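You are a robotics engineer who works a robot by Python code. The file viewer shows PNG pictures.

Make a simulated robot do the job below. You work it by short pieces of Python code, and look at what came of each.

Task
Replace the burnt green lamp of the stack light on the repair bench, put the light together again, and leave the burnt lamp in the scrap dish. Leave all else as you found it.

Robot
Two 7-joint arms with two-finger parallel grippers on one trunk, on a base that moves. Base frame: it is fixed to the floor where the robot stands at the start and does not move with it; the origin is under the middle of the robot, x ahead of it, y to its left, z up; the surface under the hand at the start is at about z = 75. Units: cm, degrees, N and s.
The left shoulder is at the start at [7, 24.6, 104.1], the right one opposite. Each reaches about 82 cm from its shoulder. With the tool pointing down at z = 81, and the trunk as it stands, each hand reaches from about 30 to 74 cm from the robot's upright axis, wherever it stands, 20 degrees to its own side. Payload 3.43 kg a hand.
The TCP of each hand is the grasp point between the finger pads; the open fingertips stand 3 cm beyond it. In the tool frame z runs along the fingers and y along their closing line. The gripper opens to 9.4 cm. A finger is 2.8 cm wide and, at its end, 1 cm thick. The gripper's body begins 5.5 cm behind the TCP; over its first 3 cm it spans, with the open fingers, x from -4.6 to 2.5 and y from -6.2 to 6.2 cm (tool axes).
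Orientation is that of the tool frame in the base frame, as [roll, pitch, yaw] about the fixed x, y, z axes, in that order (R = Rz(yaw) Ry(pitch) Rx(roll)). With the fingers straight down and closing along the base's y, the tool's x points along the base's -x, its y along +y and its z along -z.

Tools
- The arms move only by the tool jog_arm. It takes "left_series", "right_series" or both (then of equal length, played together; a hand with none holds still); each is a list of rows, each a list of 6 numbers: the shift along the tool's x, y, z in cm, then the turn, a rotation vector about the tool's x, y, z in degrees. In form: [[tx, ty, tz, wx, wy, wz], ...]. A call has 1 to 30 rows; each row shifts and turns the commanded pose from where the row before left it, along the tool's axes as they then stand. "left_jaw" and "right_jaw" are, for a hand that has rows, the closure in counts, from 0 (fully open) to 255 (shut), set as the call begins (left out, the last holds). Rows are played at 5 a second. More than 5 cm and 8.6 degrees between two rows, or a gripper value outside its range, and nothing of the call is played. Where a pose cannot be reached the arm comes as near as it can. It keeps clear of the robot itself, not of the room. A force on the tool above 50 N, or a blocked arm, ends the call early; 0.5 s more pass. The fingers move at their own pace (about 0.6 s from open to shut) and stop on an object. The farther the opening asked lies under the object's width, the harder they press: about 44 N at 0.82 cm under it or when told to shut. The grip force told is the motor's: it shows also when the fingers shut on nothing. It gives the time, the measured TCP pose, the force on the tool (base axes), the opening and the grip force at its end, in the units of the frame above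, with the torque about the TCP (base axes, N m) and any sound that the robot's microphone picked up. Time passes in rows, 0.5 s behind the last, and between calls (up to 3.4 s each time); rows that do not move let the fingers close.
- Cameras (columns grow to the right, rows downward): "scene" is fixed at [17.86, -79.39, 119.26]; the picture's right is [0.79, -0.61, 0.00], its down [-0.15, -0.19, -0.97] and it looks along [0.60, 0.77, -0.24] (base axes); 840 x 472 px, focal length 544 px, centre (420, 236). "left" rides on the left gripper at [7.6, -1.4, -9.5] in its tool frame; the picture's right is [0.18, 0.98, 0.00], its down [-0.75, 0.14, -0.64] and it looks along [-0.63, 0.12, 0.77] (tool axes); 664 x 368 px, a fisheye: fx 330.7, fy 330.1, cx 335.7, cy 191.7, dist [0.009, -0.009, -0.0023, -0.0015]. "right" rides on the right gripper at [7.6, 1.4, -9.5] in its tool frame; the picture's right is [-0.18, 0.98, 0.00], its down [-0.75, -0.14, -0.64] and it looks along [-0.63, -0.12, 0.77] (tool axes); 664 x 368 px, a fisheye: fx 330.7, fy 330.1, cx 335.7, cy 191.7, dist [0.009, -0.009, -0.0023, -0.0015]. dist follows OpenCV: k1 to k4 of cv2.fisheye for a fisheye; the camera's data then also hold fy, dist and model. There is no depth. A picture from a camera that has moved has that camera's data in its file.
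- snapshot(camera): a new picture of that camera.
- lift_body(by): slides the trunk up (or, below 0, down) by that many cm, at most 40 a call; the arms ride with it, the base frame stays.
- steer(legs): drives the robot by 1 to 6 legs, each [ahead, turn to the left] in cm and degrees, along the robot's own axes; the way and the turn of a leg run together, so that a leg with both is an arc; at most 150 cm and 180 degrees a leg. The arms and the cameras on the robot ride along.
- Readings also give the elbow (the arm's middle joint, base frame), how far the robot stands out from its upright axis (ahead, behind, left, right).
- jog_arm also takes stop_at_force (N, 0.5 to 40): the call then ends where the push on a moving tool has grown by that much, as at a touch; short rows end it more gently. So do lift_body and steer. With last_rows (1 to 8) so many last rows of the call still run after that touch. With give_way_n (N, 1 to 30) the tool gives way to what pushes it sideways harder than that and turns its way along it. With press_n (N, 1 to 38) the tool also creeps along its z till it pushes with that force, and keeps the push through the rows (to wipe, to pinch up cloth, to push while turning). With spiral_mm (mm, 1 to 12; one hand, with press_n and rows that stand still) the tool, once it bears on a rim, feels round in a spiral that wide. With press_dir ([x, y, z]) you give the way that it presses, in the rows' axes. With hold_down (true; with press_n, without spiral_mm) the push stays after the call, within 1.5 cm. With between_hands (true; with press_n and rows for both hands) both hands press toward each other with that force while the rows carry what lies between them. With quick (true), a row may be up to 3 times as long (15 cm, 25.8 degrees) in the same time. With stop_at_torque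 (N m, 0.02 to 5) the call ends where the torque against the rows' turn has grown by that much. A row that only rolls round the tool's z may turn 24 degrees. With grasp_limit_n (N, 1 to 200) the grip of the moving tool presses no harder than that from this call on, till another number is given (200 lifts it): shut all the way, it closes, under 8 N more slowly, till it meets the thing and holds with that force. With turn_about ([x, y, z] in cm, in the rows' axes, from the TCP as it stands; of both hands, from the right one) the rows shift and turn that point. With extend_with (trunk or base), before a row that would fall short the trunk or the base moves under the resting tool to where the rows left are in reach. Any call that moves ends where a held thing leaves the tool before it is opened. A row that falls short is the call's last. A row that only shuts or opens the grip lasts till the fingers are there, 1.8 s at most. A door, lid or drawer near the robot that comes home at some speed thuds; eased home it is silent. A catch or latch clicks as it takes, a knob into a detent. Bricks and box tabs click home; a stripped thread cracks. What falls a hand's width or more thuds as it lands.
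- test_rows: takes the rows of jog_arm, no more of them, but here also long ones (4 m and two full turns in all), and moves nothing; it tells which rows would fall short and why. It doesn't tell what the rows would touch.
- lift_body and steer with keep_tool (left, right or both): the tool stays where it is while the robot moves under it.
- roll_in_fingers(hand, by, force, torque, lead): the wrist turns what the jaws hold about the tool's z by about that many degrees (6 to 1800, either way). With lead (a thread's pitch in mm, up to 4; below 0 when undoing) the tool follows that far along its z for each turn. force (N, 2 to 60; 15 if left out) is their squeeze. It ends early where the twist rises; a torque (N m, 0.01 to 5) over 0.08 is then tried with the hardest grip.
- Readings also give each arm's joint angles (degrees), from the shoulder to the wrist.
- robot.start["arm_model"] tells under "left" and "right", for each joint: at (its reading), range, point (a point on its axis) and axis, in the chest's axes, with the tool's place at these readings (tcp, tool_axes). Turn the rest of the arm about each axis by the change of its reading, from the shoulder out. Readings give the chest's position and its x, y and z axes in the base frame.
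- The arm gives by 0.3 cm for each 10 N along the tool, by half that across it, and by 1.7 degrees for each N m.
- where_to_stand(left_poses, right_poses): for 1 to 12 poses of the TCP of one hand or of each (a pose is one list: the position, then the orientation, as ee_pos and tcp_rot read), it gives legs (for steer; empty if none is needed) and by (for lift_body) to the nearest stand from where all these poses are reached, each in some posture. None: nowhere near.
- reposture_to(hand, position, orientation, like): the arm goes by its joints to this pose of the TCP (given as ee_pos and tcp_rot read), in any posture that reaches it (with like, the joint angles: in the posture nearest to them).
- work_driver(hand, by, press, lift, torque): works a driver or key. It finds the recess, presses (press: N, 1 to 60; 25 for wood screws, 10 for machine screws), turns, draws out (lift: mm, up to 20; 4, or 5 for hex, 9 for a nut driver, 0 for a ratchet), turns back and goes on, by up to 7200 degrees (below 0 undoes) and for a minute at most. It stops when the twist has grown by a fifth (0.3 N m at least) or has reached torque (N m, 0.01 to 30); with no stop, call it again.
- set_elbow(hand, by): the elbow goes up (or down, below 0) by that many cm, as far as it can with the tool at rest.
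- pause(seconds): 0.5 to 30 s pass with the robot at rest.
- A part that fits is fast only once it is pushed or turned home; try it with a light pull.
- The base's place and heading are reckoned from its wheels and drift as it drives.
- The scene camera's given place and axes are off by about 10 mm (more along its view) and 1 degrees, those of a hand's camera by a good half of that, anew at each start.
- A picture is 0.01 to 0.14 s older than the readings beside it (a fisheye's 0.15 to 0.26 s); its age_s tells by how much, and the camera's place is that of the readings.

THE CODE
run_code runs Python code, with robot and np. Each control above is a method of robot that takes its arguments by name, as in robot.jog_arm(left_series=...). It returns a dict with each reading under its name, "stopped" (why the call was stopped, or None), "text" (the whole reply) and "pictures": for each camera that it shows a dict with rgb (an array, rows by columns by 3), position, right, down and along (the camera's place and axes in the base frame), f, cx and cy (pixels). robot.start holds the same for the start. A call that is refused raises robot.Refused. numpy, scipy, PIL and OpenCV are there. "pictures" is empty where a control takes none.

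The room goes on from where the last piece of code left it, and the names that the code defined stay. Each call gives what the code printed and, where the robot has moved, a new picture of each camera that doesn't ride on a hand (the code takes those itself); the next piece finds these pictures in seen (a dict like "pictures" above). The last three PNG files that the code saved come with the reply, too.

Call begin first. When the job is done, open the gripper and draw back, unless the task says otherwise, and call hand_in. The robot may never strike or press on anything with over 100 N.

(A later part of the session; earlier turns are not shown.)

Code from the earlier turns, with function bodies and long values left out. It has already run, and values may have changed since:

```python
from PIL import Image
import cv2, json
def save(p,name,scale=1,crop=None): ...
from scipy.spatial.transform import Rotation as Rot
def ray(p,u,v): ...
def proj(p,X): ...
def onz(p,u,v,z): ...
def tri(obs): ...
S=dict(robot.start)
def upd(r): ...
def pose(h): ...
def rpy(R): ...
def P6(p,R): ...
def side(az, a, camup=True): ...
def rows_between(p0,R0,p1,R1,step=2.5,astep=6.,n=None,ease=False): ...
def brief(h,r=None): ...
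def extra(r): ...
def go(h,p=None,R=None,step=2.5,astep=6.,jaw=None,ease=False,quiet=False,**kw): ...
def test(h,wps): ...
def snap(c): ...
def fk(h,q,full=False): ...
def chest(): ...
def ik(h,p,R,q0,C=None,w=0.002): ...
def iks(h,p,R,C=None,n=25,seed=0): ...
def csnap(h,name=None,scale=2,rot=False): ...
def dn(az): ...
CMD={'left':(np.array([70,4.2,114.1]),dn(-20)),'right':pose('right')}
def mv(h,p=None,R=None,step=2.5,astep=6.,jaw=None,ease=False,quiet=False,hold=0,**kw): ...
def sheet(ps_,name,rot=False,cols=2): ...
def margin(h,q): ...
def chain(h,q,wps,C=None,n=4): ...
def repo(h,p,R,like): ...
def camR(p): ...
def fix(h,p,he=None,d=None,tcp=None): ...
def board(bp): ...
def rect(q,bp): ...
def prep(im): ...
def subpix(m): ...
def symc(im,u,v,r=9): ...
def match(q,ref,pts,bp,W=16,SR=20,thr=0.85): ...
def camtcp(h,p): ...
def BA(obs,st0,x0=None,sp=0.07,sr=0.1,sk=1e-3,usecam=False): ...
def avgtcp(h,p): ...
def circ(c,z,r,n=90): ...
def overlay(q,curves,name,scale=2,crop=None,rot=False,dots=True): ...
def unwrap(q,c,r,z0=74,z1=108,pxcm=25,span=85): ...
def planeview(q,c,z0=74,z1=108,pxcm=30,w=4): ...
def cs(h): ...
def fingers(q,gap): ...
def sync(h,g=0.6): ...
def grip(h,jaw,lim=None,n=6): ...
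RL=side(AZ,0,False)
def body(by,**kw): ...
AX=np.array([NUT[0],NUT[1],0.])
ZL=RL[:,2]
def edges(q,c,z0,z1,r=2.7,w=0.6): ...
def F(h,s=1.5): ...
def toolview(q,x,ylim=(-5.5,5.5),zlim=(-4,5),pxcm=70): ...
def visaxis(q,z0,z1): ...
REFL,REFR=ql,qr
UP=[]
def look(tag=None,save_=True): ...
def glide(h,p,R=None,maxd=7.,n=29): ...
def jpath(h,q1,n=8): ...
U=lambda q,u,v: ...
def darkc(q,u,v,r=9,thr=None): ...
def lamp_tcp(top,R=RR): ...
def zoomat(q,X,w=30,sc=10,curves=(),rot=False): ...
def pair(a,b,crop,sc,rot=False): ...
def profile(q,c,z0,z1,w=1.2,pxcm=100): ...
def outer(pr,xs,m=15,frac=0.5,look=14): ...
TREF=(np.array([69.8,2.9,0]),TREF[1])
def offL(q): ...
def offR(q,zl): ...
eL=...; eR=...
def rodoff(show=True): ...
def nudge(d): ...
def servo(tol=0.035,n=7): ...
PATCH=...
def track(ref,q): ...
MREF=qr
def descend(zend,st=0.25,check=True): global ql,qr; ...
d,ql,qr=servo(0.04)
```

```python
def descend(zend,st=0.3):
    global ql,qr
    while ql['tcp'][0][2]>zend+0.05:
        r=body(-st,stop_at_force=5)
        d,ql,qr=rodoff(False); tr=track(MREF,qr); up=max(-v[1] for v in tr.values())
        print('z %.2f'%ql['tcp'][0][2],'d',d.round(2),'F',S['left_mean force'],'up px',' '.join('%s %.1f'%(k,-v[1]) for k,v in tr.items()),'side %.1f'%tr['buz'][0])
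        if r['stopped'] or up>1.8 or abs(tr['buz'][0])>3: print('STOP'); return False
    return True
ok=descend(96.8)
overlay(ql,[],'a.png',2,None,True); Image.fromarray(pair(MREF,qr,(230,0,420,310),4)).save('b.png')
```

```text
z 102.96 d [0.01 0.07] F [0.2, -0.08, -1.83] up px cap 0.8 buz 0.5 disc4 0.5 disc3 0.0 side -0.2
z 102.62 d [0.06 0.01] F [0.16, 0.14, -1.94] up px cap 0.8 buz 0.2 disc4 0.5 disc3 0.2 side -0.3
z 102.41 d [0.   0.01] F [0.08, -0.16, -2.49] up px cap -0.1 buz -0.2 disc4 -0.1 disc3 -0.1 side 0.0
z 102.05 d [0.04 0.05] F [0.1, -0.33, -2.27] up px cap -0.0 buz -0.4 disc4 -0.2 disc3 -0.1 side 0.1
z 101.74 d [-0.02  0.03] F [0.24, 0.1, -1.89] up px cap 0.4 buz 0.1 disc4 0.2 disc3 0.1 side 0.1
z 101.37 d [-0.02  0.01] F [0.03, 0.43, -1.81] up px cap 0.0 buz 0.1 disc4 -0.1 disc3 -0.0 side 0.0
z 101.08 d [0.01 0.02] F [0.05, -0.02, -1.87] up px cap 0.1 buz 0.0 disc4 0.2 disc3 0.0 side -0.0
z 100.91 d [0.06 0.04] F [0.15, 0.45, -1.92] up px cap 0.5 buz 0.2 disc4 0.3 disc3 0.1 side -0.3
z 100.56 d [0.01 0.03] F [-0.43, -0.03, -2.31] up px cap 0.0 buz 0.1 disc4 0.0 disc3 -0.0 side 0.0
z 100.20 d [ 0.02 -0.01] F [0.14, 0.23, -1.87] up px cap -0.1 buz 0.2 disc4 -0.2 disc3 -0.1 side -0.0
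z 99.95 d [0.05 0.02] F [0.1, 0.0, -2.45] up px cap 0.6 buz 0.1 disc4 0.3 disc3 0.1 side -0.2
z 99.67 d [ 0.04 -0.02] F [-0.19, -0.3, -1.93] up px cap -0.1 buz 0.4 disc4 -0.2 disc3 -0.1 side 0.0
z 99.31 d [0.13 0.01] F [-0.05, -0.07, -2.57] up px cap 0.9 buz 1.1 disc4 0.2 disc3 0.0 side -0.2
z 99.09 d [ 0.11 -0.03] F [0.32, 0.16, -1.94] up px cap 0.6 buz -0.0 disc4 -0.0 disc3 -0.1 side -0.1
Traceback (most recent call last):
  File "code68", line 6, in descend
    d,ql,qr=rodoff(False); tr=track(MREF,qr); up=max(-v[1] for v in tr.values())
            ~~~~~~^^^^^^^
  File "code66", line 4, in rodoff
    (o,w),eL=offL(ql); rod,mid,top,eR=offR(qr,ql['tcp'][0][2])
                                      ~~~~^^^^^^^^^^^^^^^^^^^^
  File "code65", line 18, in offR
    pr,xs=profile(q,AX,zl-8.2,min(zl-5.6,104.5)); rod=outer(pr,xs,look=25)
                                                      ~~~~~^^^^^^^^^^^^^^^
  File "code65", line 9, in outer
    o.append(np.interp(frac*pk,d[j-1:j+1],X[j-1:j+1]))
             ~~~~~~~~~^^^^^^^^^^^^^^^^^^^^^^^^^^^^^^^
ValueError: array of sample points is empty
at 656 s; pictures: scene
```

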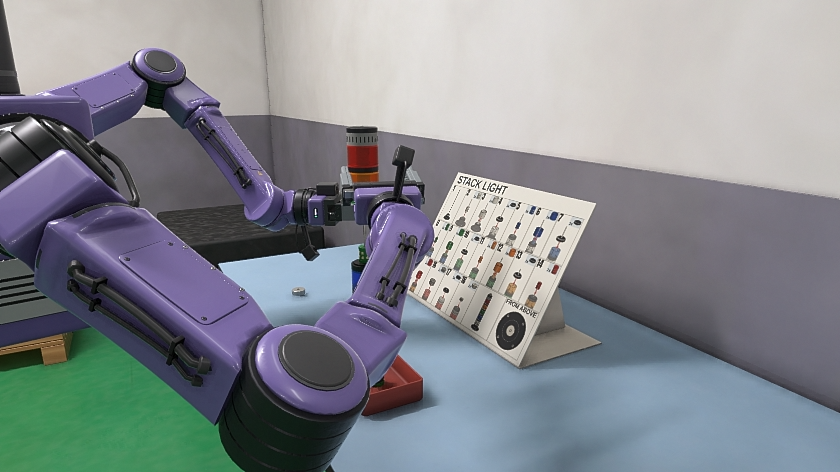

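```python
def descend(zend,st=0.3):
    global ql,qr
    while ql['tcp'][0][2]>zend+0.05:
        r=body(-st,stop_at_force=5)
        ql=cs('left'); qr=cs('right'); tr=track(MREF,qr); up=max(-v[1] for v in tr.values())
        print('tcp',ql['tcp'][0].round(2),'F',S['left_mean force'],'up px',' '.join('%s %.1f'%(k,-v[1]) for k,v in tr.items()),'side %.1f'%tr['buz'][0])
        if r['stopped'] or up>1.8 or abs(tr['buz'][0])>3: print('STOP'); return False
    return True
ql=cs('left'); qr=cs('right'); print(track(MREF,qr))
ok=descend(95.3)
overlay(ql,[],'a.png',2,None,True); Image.fromarray(pair(MREF,qr,(230,0,420,310),4)).save('b.png')
```

```text
{'cap': array([-0.8, -0.2], dtype=float32), 'buz': array([-0.1, -0.7], dtype=float32), 'disc4': array([-0.8, -0. ], dtype=float32), 'disc3': array([-0.2,  0. ], dtype=float32)}
tcp [69.78  2.94 98.5 ] F [0.05, 0.26, -1.89] up px cap 0.4 buz 0.0 disc4 -0.1 disc3 -0.1 side -0.0
tcp [69.78  2.85 98.23] F [0.16, -0.28, -2.23] up px cap 0.7 buz 0.1 disc4 0.1 disc3 -0.1 side -0.1
tcp [69.75  2.89 97.88] F [0.69, 0.07, -1.94] up px cap 0.5 buz 0.6 disc4 0.3 disc3 -0.1 side -0.2
tcp [69.76  2.9  97.65] F [-0.13, 0.21, -1.73] up px cap -0.0 buz 0.5 disc4 -0.0 disc3 -0.1 side -0.0
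tcp [69.83  2.86 97.37] F [-0.23, -0.22, -2.31] up px cap 0.6 buz 0.8 disc4 0.4 disc3 0.1 side -0.0
tcp [69.78  2.88 96.91] F [-0.04, 0.0, -2.03] up px cap -0.3 buz -0.3 disc4 0.2 disc3 -0.1 side 0.2
tcp [69.78  2.8  96.66] F [0.13, -0.19, -1.77] up px cap 0.2 buz -0.3 disc4 0.2 disc3 -0.1 side 0.1
tcp [69.78  2.82 96.38] F [-0.09, 0.22, -1.87] up px cap 0.4 buz 0.8 disc4 0.1 disc3 0.1 side -0.1
tcp [69.83  2.82 96.03] F [0.01, 0.01, -2.19] up px cap 0.5 buz 0.6 disc4 -0.0 disc3 -0.0 side -0.0
tcp [69.73  2.84 95.79] F [0.05, 0.05, -2.34] up px cap 0.8 buz 0.5 disc4 0.0 disc3 -0.0 side -0.0
tcp [69.87  2.82 95.44] F [-0.06, 0.01, -2.09] up px cap -0.1 buz -0.2 disc4 -0.2 disc3 -0.1 side 0.1
tcp [69.78  2.87 95.13] F [-0.16, -0.02, -1.98] up px cap -0.1 buz -0.5 disc4 0.0 disc3 0.0 side 0.3
at 680 s; pictures: scene, a.png, b.png
```

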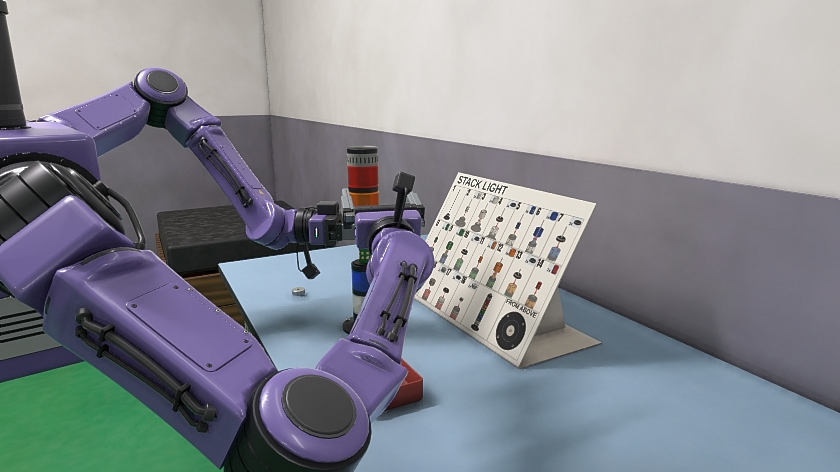

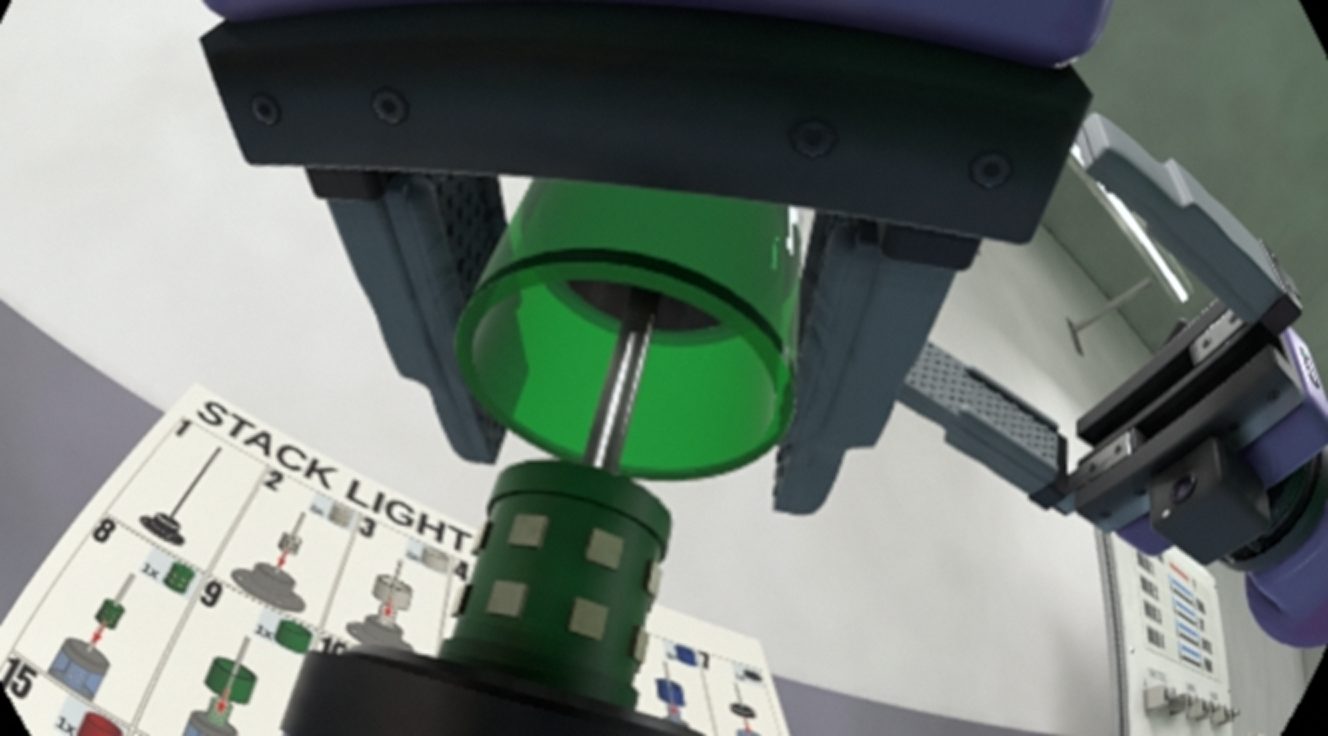

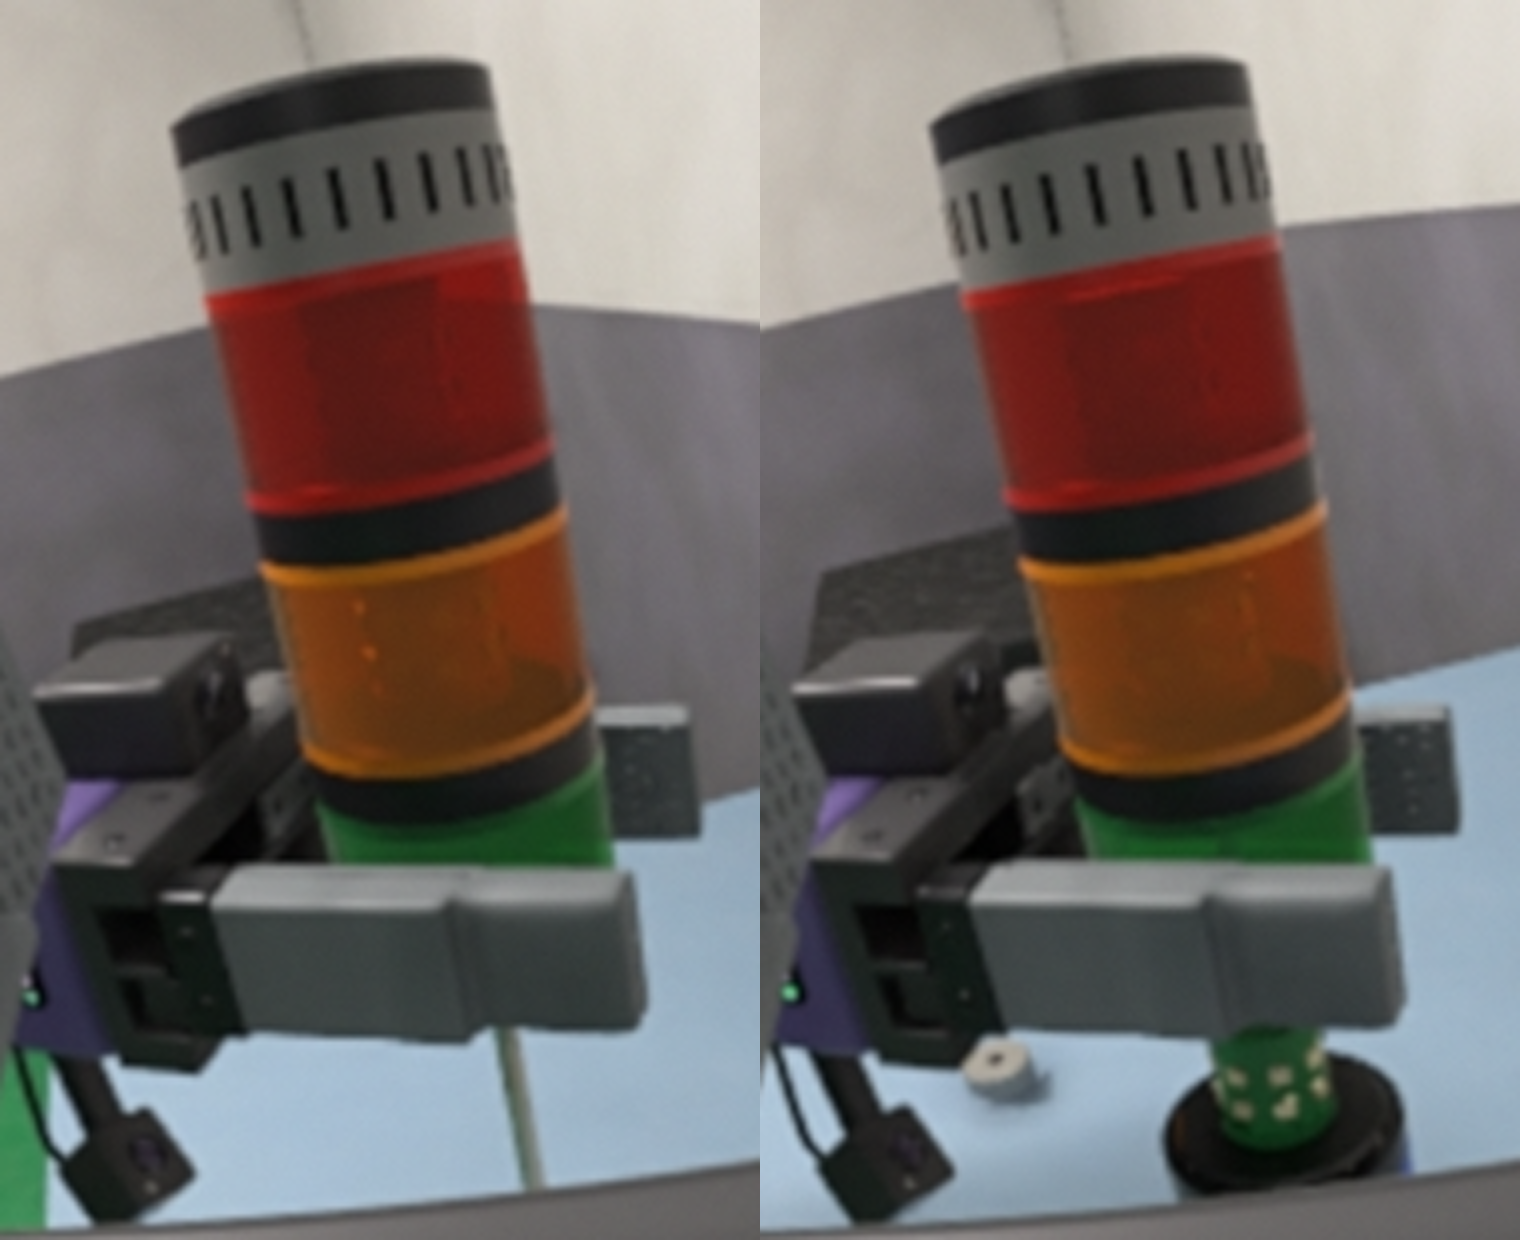

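```python
ok=descend(90.7)
Image.fromarray(pair(REFL,ql,(200,0,480,280),3,True)).save('a.png'); Image.fromarray(pair(MREF,qr,(230,0,420,310),4)).save('b.png')
```

```text
tcp [69.74  2.93 94.89] F [0.18, 0.21, -1.79] up px cap 0.9 buz 0.4 disc4 0.3 disc3 0.1 side -0.1
tcp [69.83  2.77 94.48] F [-0.1, -0.34, -2.06] up px cap 0.3 buz 0.3 disc4 0.1 disc3 -0.0 side 0.1
tcp [69.89  2.82 94.33] F [-0.15, -0.06, -1.81] up px cap 0.5 buz 0.1 disc4 0.4 disc3 0.1 side -0.0
tcp [69.81  2.98 94.08] F [0.14, 0.3, -2.42] up px cap -0.2 buz 0.0 disc4 -0.0 disc3 -0.0 side 0.1
tcp [69.82  2.92 93.56] F [-0.27, 0.25, -2.25] up px cap 0.3 buz 0.8 disc4 0.0 disc3 -0.1 side -0.1
tcp [69.85  2.97 93.31] F [0.05, -0.44, -2.08] up px cap 0.1 buz -0.3 disc4 0.3 disc3 -0.1 side 0.1
tcp [69.78  2.97 93.08] F [-0.23, 0.37, -2.56] up px cap 0.6 buz 0.1 disc4 0.4 disc3 0.1 side -0.1
tcp [69.88  2.88 92.81] F [0.06, 0.29, -2.05] up px cap 0.3 buz 0.4 disc4 0.1 disc3 0.0 side 0.1
tcp [69.84  2.91 92.43] F [-0.09, 0.2, -2.19] up px cap -0.2 buz -0.2 disc4 -0.1 disc3 -0.0 side 0.1
tcp [69.8   2.88 92.16] F [-0.1, 0.2, -1.86] up px cap 0.3 buz 0.1 disc4 0.2 disc3 0.1 side 0.1
tcp [69.73  2.86 91.71] F [-0.23, -0.29, -2.02] up px cap 0.4 buz -0.1 disc4 0.2 disc3 0.1 side -0.1
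tcp [69.84  2.86 91.51] F [-0.24, 0.27, -2.02] up px cap 0.4 buz 0.6 disc4 0.1 disc3 0.1 side -0.2
tcp [69.76  2.86 91.25] F [-0.18, 0.17, -2.12] up px cap 0.2 buz -0.0 disc4 0.2 disc3 0.1 side -0.1
tcp [69.87  2.89 90.98] F [0.1, 0.14, -2.17] up px cap 0.7 buz 0.1 disc4 0.4 disc3 0.0 side -0.1
tcp [69.79  2.93 90.62] F [0.24, 0.18, -2.2] up px cap -0.3 buz -0.1 disc4 0.0 disc3 -0.0 side -0.0
at 709 s; pictures: scene, a.png, b.png
```

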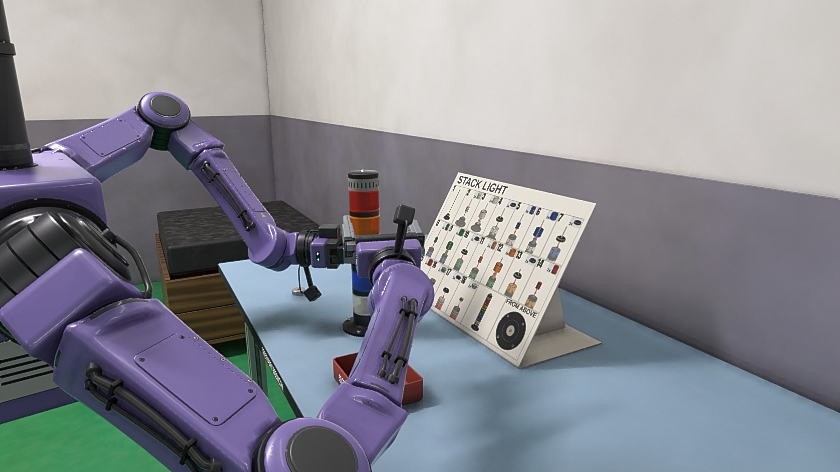

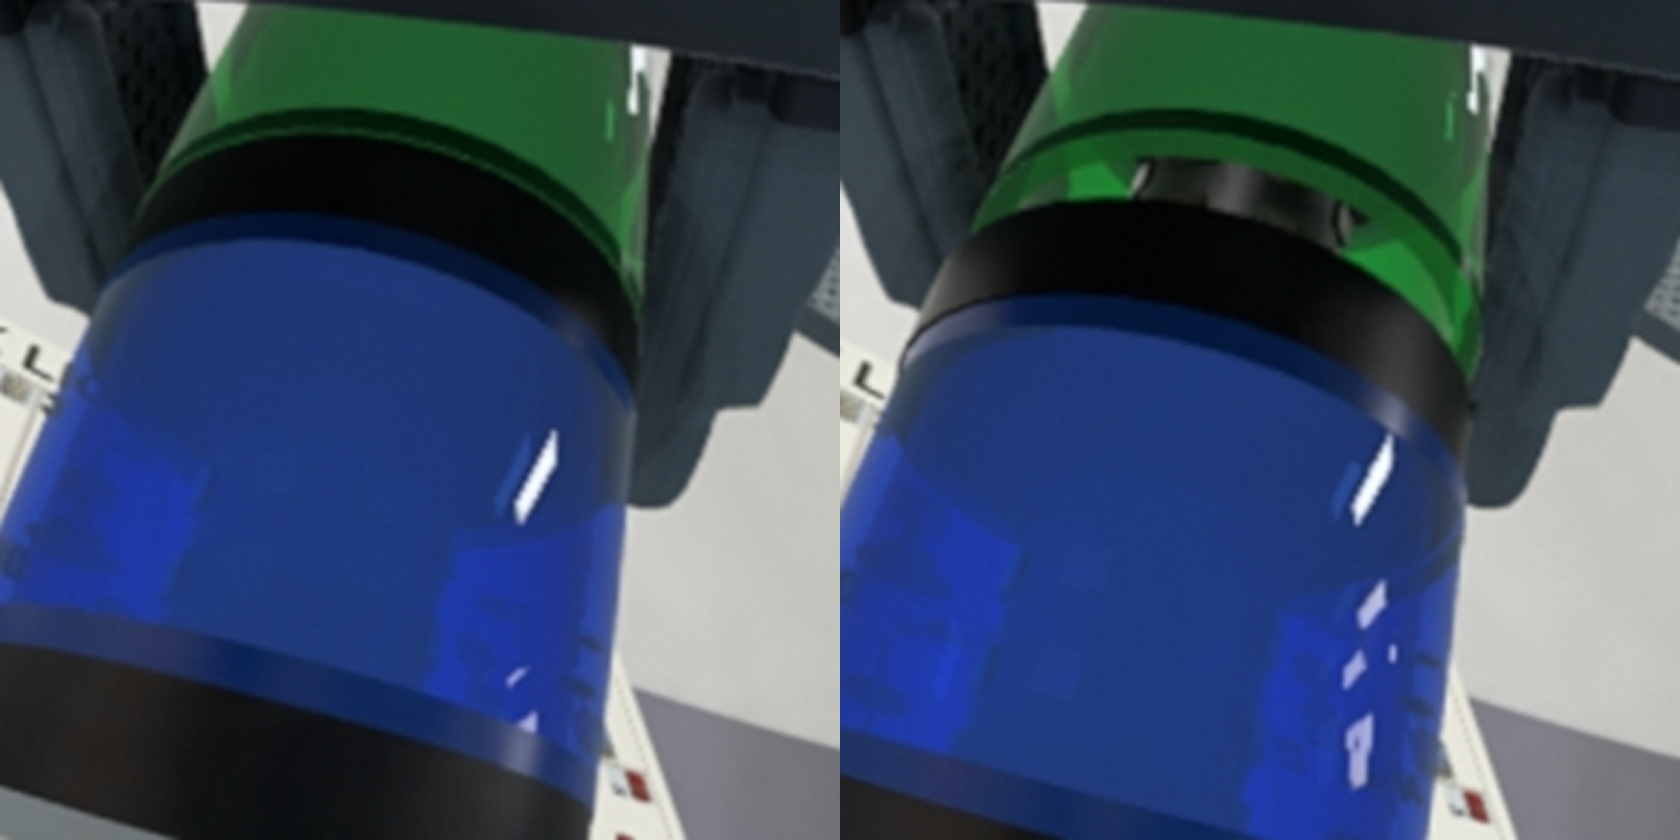

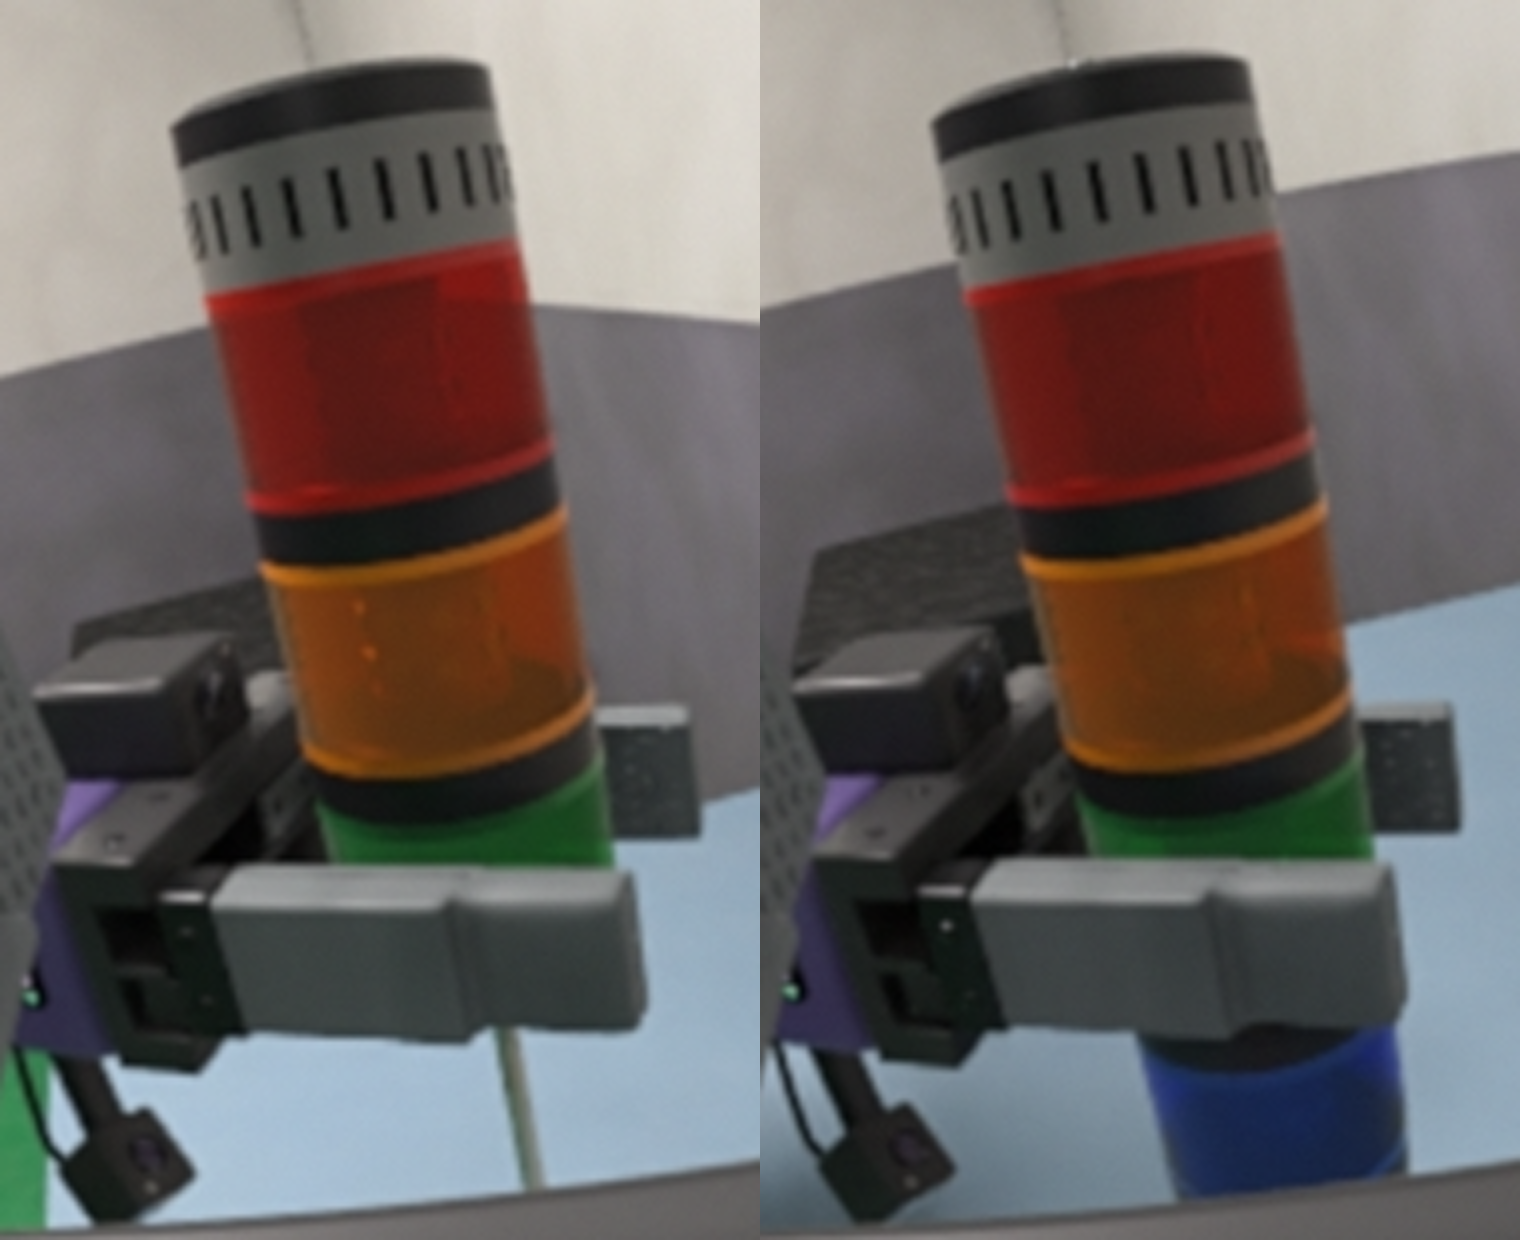

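```python
for i in range(9):
    r=body(-0.15,stop_at_force=5); f=F('left',1.0); ql=cs('left'); print(ql['tcp'][0].round(2),f)
    if r['stopped'] or f[2]>0.5: break
qr=cs('right')
Image.fromarray(pair(REFL,ql,(200,0,480,280),3,True)).save('a.png'); Image.fromarray(pair(REFR,qr,(230,0,420,310),4)).save('b.png')
```

```text
[69.82  2.86 90.48] [-0.02 -0.01 -2.19]
[69.9   2.9  90.42] [ 0.06 -0.14 -2.3 ]
[69.75  2.93 90.18] [-0.02  0.25 -2.01]
[69.82  2.97 90.12] [-0.08  0.09 -2.22]
[69.72  2.85 89.89] [-0.03  0.14 -2.05]
[69.81  2.89 89.76] [ 0.09  0.19 -0.85]
[69.77  2.91 89.76] [ 0.93 -0.57  2.98]
at 726 s; pictures: scene, a.png, b.png
```

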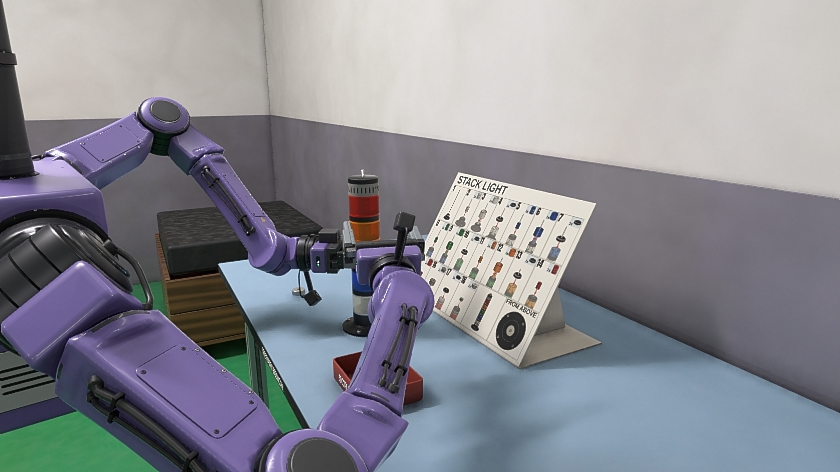

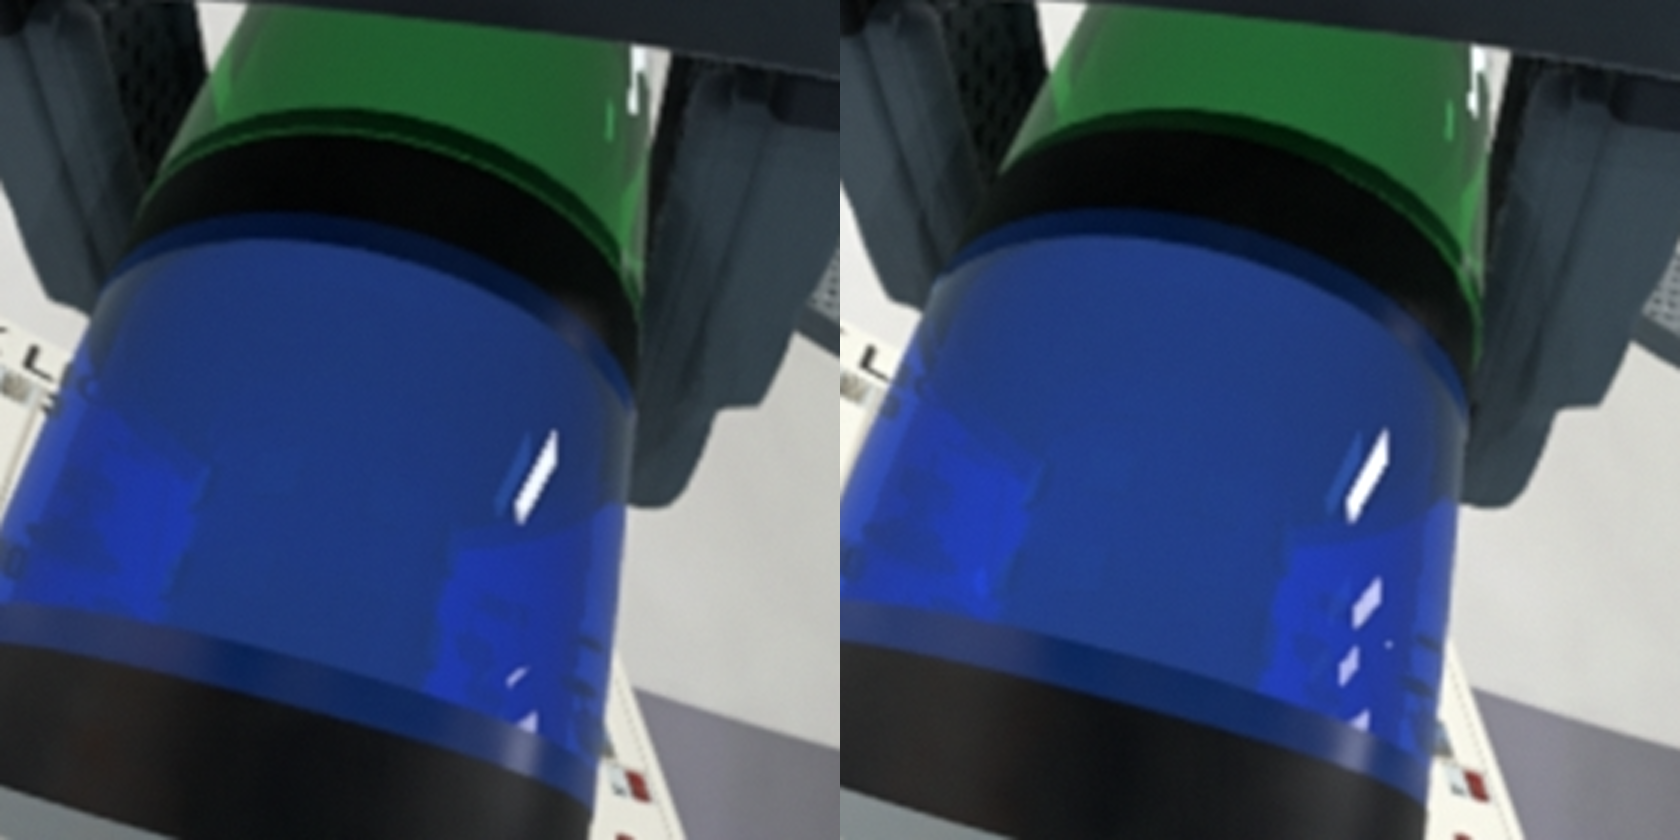

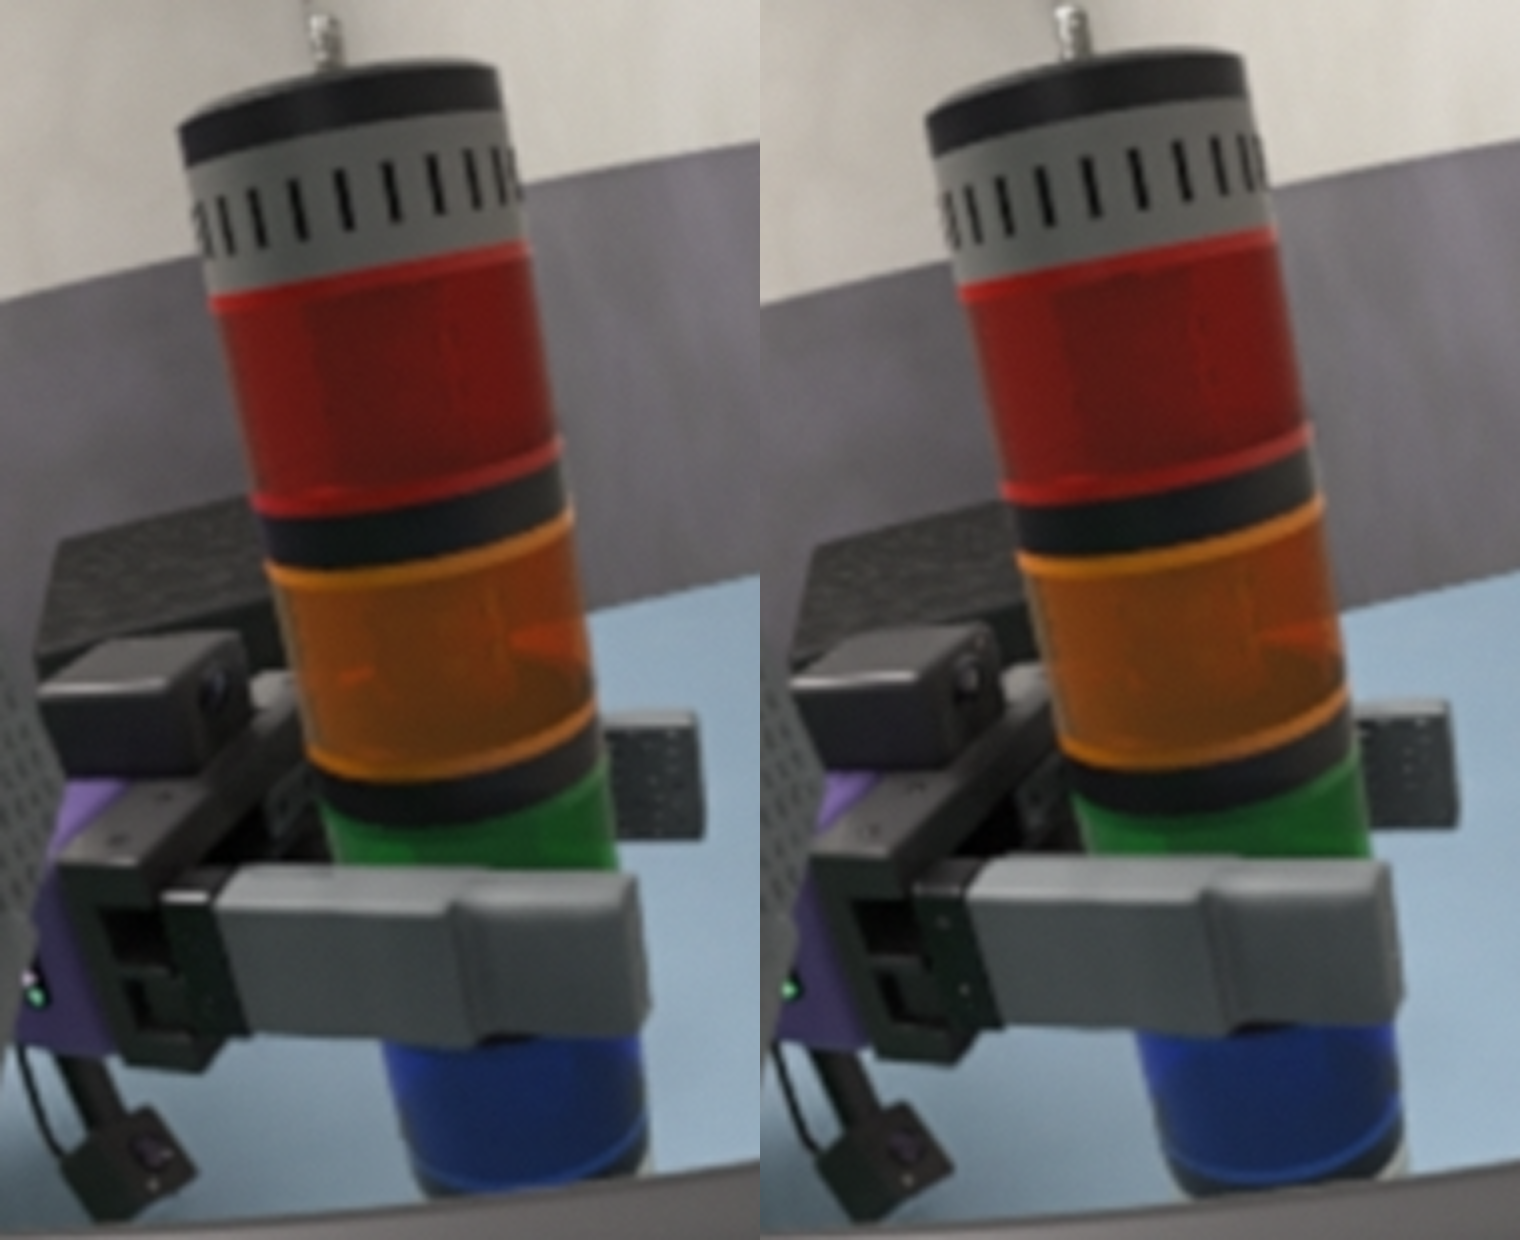

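```python
grip('left',60,None,6); grip('left',0,None,4)
mv('left',CMD['left'][0]-9*ZL+[0,0,0.2],RL,step=0.8,stop_at_force=5)
ql=cs('left'); qr=cs('right'); overlay(ql,[],'a.png',2,None,True); overlay(qr,[],'b.png',2)
mv('left',[66,24,98],RL,step=1.5)
body(8); brief('left'); brief('right')
q,e=ik('left',[66,28,102],dn(0),np.array([134,48,50,88,-29,-105,63.])); print(q.round(),e); jpath('left',q)
```

```text
> left joints allow a turn about the tool's z of: [160.0, -350.0]
left pos [69.79, 2.93, 89.75] rot [-87.7, 89.8, -129.8] F [0.2, 0.3, 0.1] T [0.0, -0.01, 0.02] gap 7.17 grip 0.0 | stopped: None
   > left joints allow a turn about the tool's z of: [160.0, -350.0]
left pos [69.81, 2.92, 89.73] rot [-91.2, 89.8, -133.1] F [0.2, 0.6, 0.5] T [0.01, -0.01, 0.0] gap 9.36 grip 0.0 | stopped: None
left pos [63.12, 8.97, 89.8] err [-0.18  0.06  0.05] [-0.07  0.07 -0.1 ] F [-0.2, 0.9, -0.6] T [0.01, -0.03, 0.04] gap 9.36 grip 0.0 q [127, 41, 25, 129, -68, 62, -42]
left pos [65.91, 24.0, 98.02] err [-0.09  0.    0.02] [-0.17  0.24 -0.1 ] F [-0.5, 0.0, 0.6] T [0.0, 0.01, 0.0] gap 9.36 grip 0.0 q [163, 57, -3, 123, -101, 41, 5]
left pos [65.9, 24.08, 106.12] rot [-91.2, 89.9, -133.2] F [-0.2, 0.1, -0.2] T [0.01, 0.0, -0.01] gap 9.36 grip 0.1 | stopped: None
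right pos [64.52, -8.48, 104.72] rot [0.6, -74.7, -115.5] F [-0.7, -0.5, 0.2] T [0.01, 0.01, 0.01] gap 9.36 grip 0.0 | stopped: None
[ 131.   46.   51.   90.  -31. -101.   64.] 0.00010171102400334043
[ 66.  24. 106.] wrist [ 52.  37. 106.] elbow [ 26.  49. 124.]
[ 69.  25. 104.] wrist [ 54.  36. 108.] elbow [ 28.  49. 124.]
[ 71.  26. 102.] wrist [ 56.  35. 110.] elbow [ 29.  48. 125.]
[ 72.  28. 101.] wrist [ 58.  34. 112.] elbow [ 30.  47. 125.]
[ 72.  28. 100.] wrist [ 60.  33. 114.] elbow [ 31.  47. 125.]
[71. 29. 99.] wrist [ 62.  32. 116.] elbow [ 33.  46. 125.]
[ 70.  28. 100.] wrist [ 63.  31. 117.] elbow [ 34.  45. 124.]
[ 68.  28. 101.] wrist [ 65.  29. 119.] elbow [ 35.  45. 124.]
[ 66.  28. 102.] wrist [ 66.  28. 121.] elbow [ 36.  44. 123.]
at 739 s; pictures: scene, a.png, b.png
```

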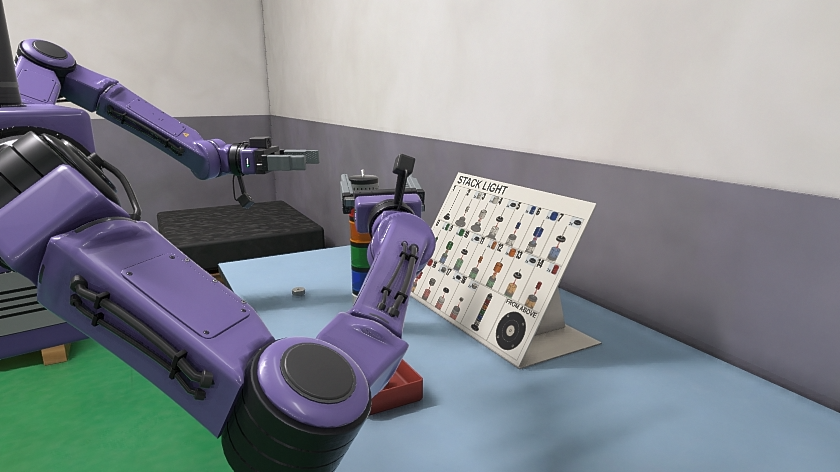

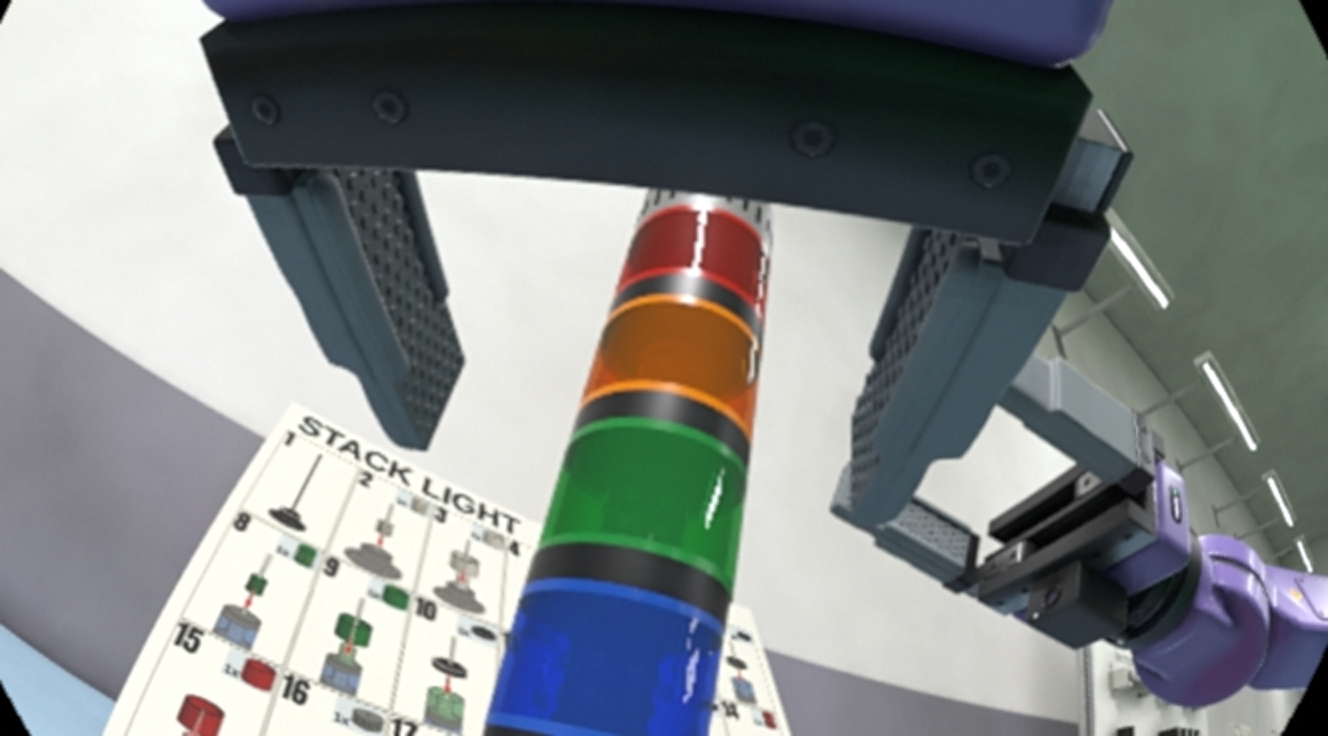

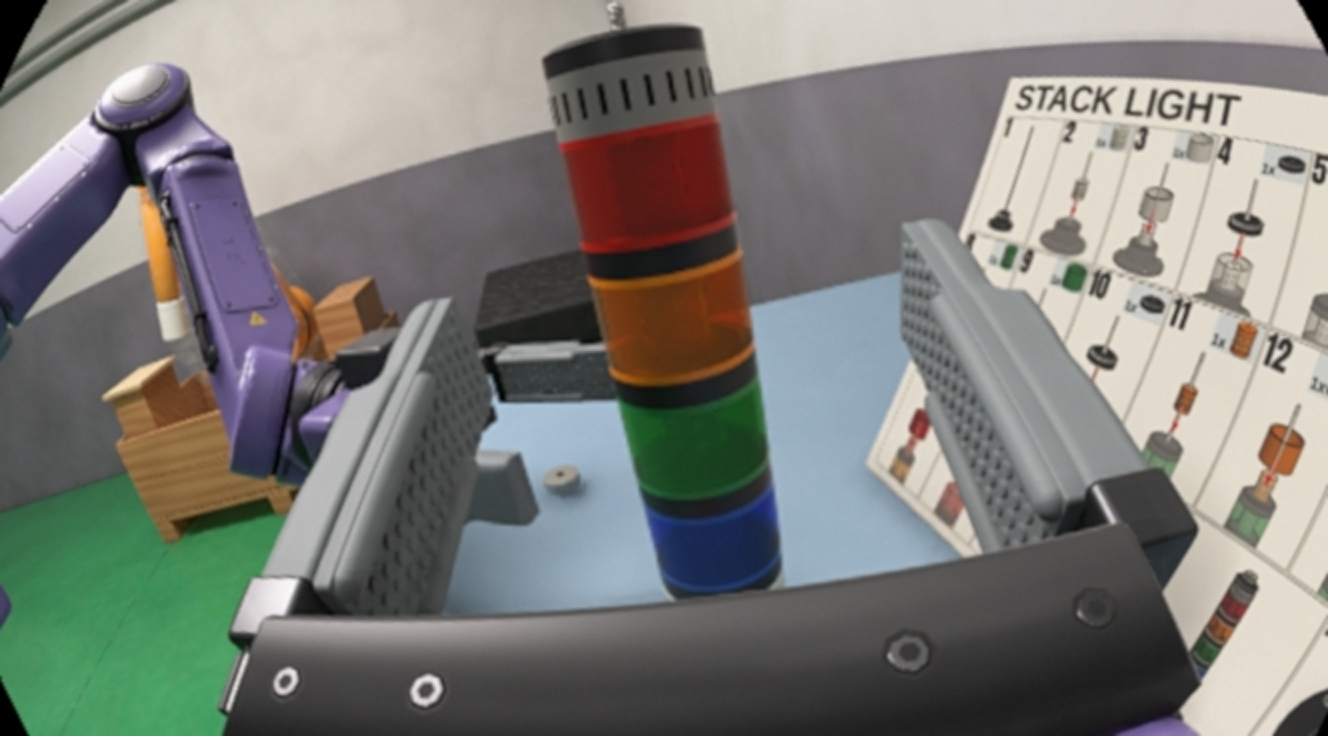

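```python
repo('left',[66,28,102],dn(0),q)
mv('right',[64.5,-8.5,102.5],side(65,-15,True),quiet=True)
mv('left',[65.95,27.85,84],dn(0),jaw=130); sync('left',0.6)
mv('left',[65.95,27.85,80.2],dn(0),step=1); ql=sync('left',0.6)
u0=proj(ql,[65.95,27.8,76.35])[0]; uv=darkc(ql,*u0,11); N2=onz(ql,*uv,76.35); print(u0,uv,N2)
overlay(ql,[circ(N2,76.35,1.5)],'a.png',4,(230,60,450,240));
```

```text
left pos [66.16, 28.09, 101.92] rot [-179.9, 0.0, 179.9] F [-0.9, -0.3, -0.5] T [0.01, -0.02, -0.03] gap 9.36 grip 0.0 | stopped: None
[131.9, 45.5, 49.6, 90.0, -30.9, -100.0, 63.3] [36.51, 43.7, 123.63]
left pos [65.86, 27.91, 83.99] err [-0.09  0.06 -0.01] [ 0.2  0.2 -0. ] F [0.1, -0.5, -0.2] T [0.05, 0.0, 0.0] gap 4.55 grip 0.0 q [112, 46, 47, 92, -52, -76, 58]
sync left [-0.03 -0.02 -0.02] [ 0.3   0.08 -0.05]
left pos [65.89, 27.77, 80.12] err [-0.06 -0.08 -0.08] [-0.2 -0.3 -0. ] F [0.9, -0.7, -0.5] T [-0.01, -0.03, 0.03] gap 4.55 grip 0.0 q [108, 44, 46, 90, -56, -70, 56]
sync left [-0.03 -0.1  -0.07] [-0.11 -0.35  0.02]
[342.92969919 139.31314159] (np.float64(345.42585046906095), np.float64(139.65952809627595)) [65.94726001 27.91850471 76.35      ]
at 748 s; pictures: scene, a.png
```

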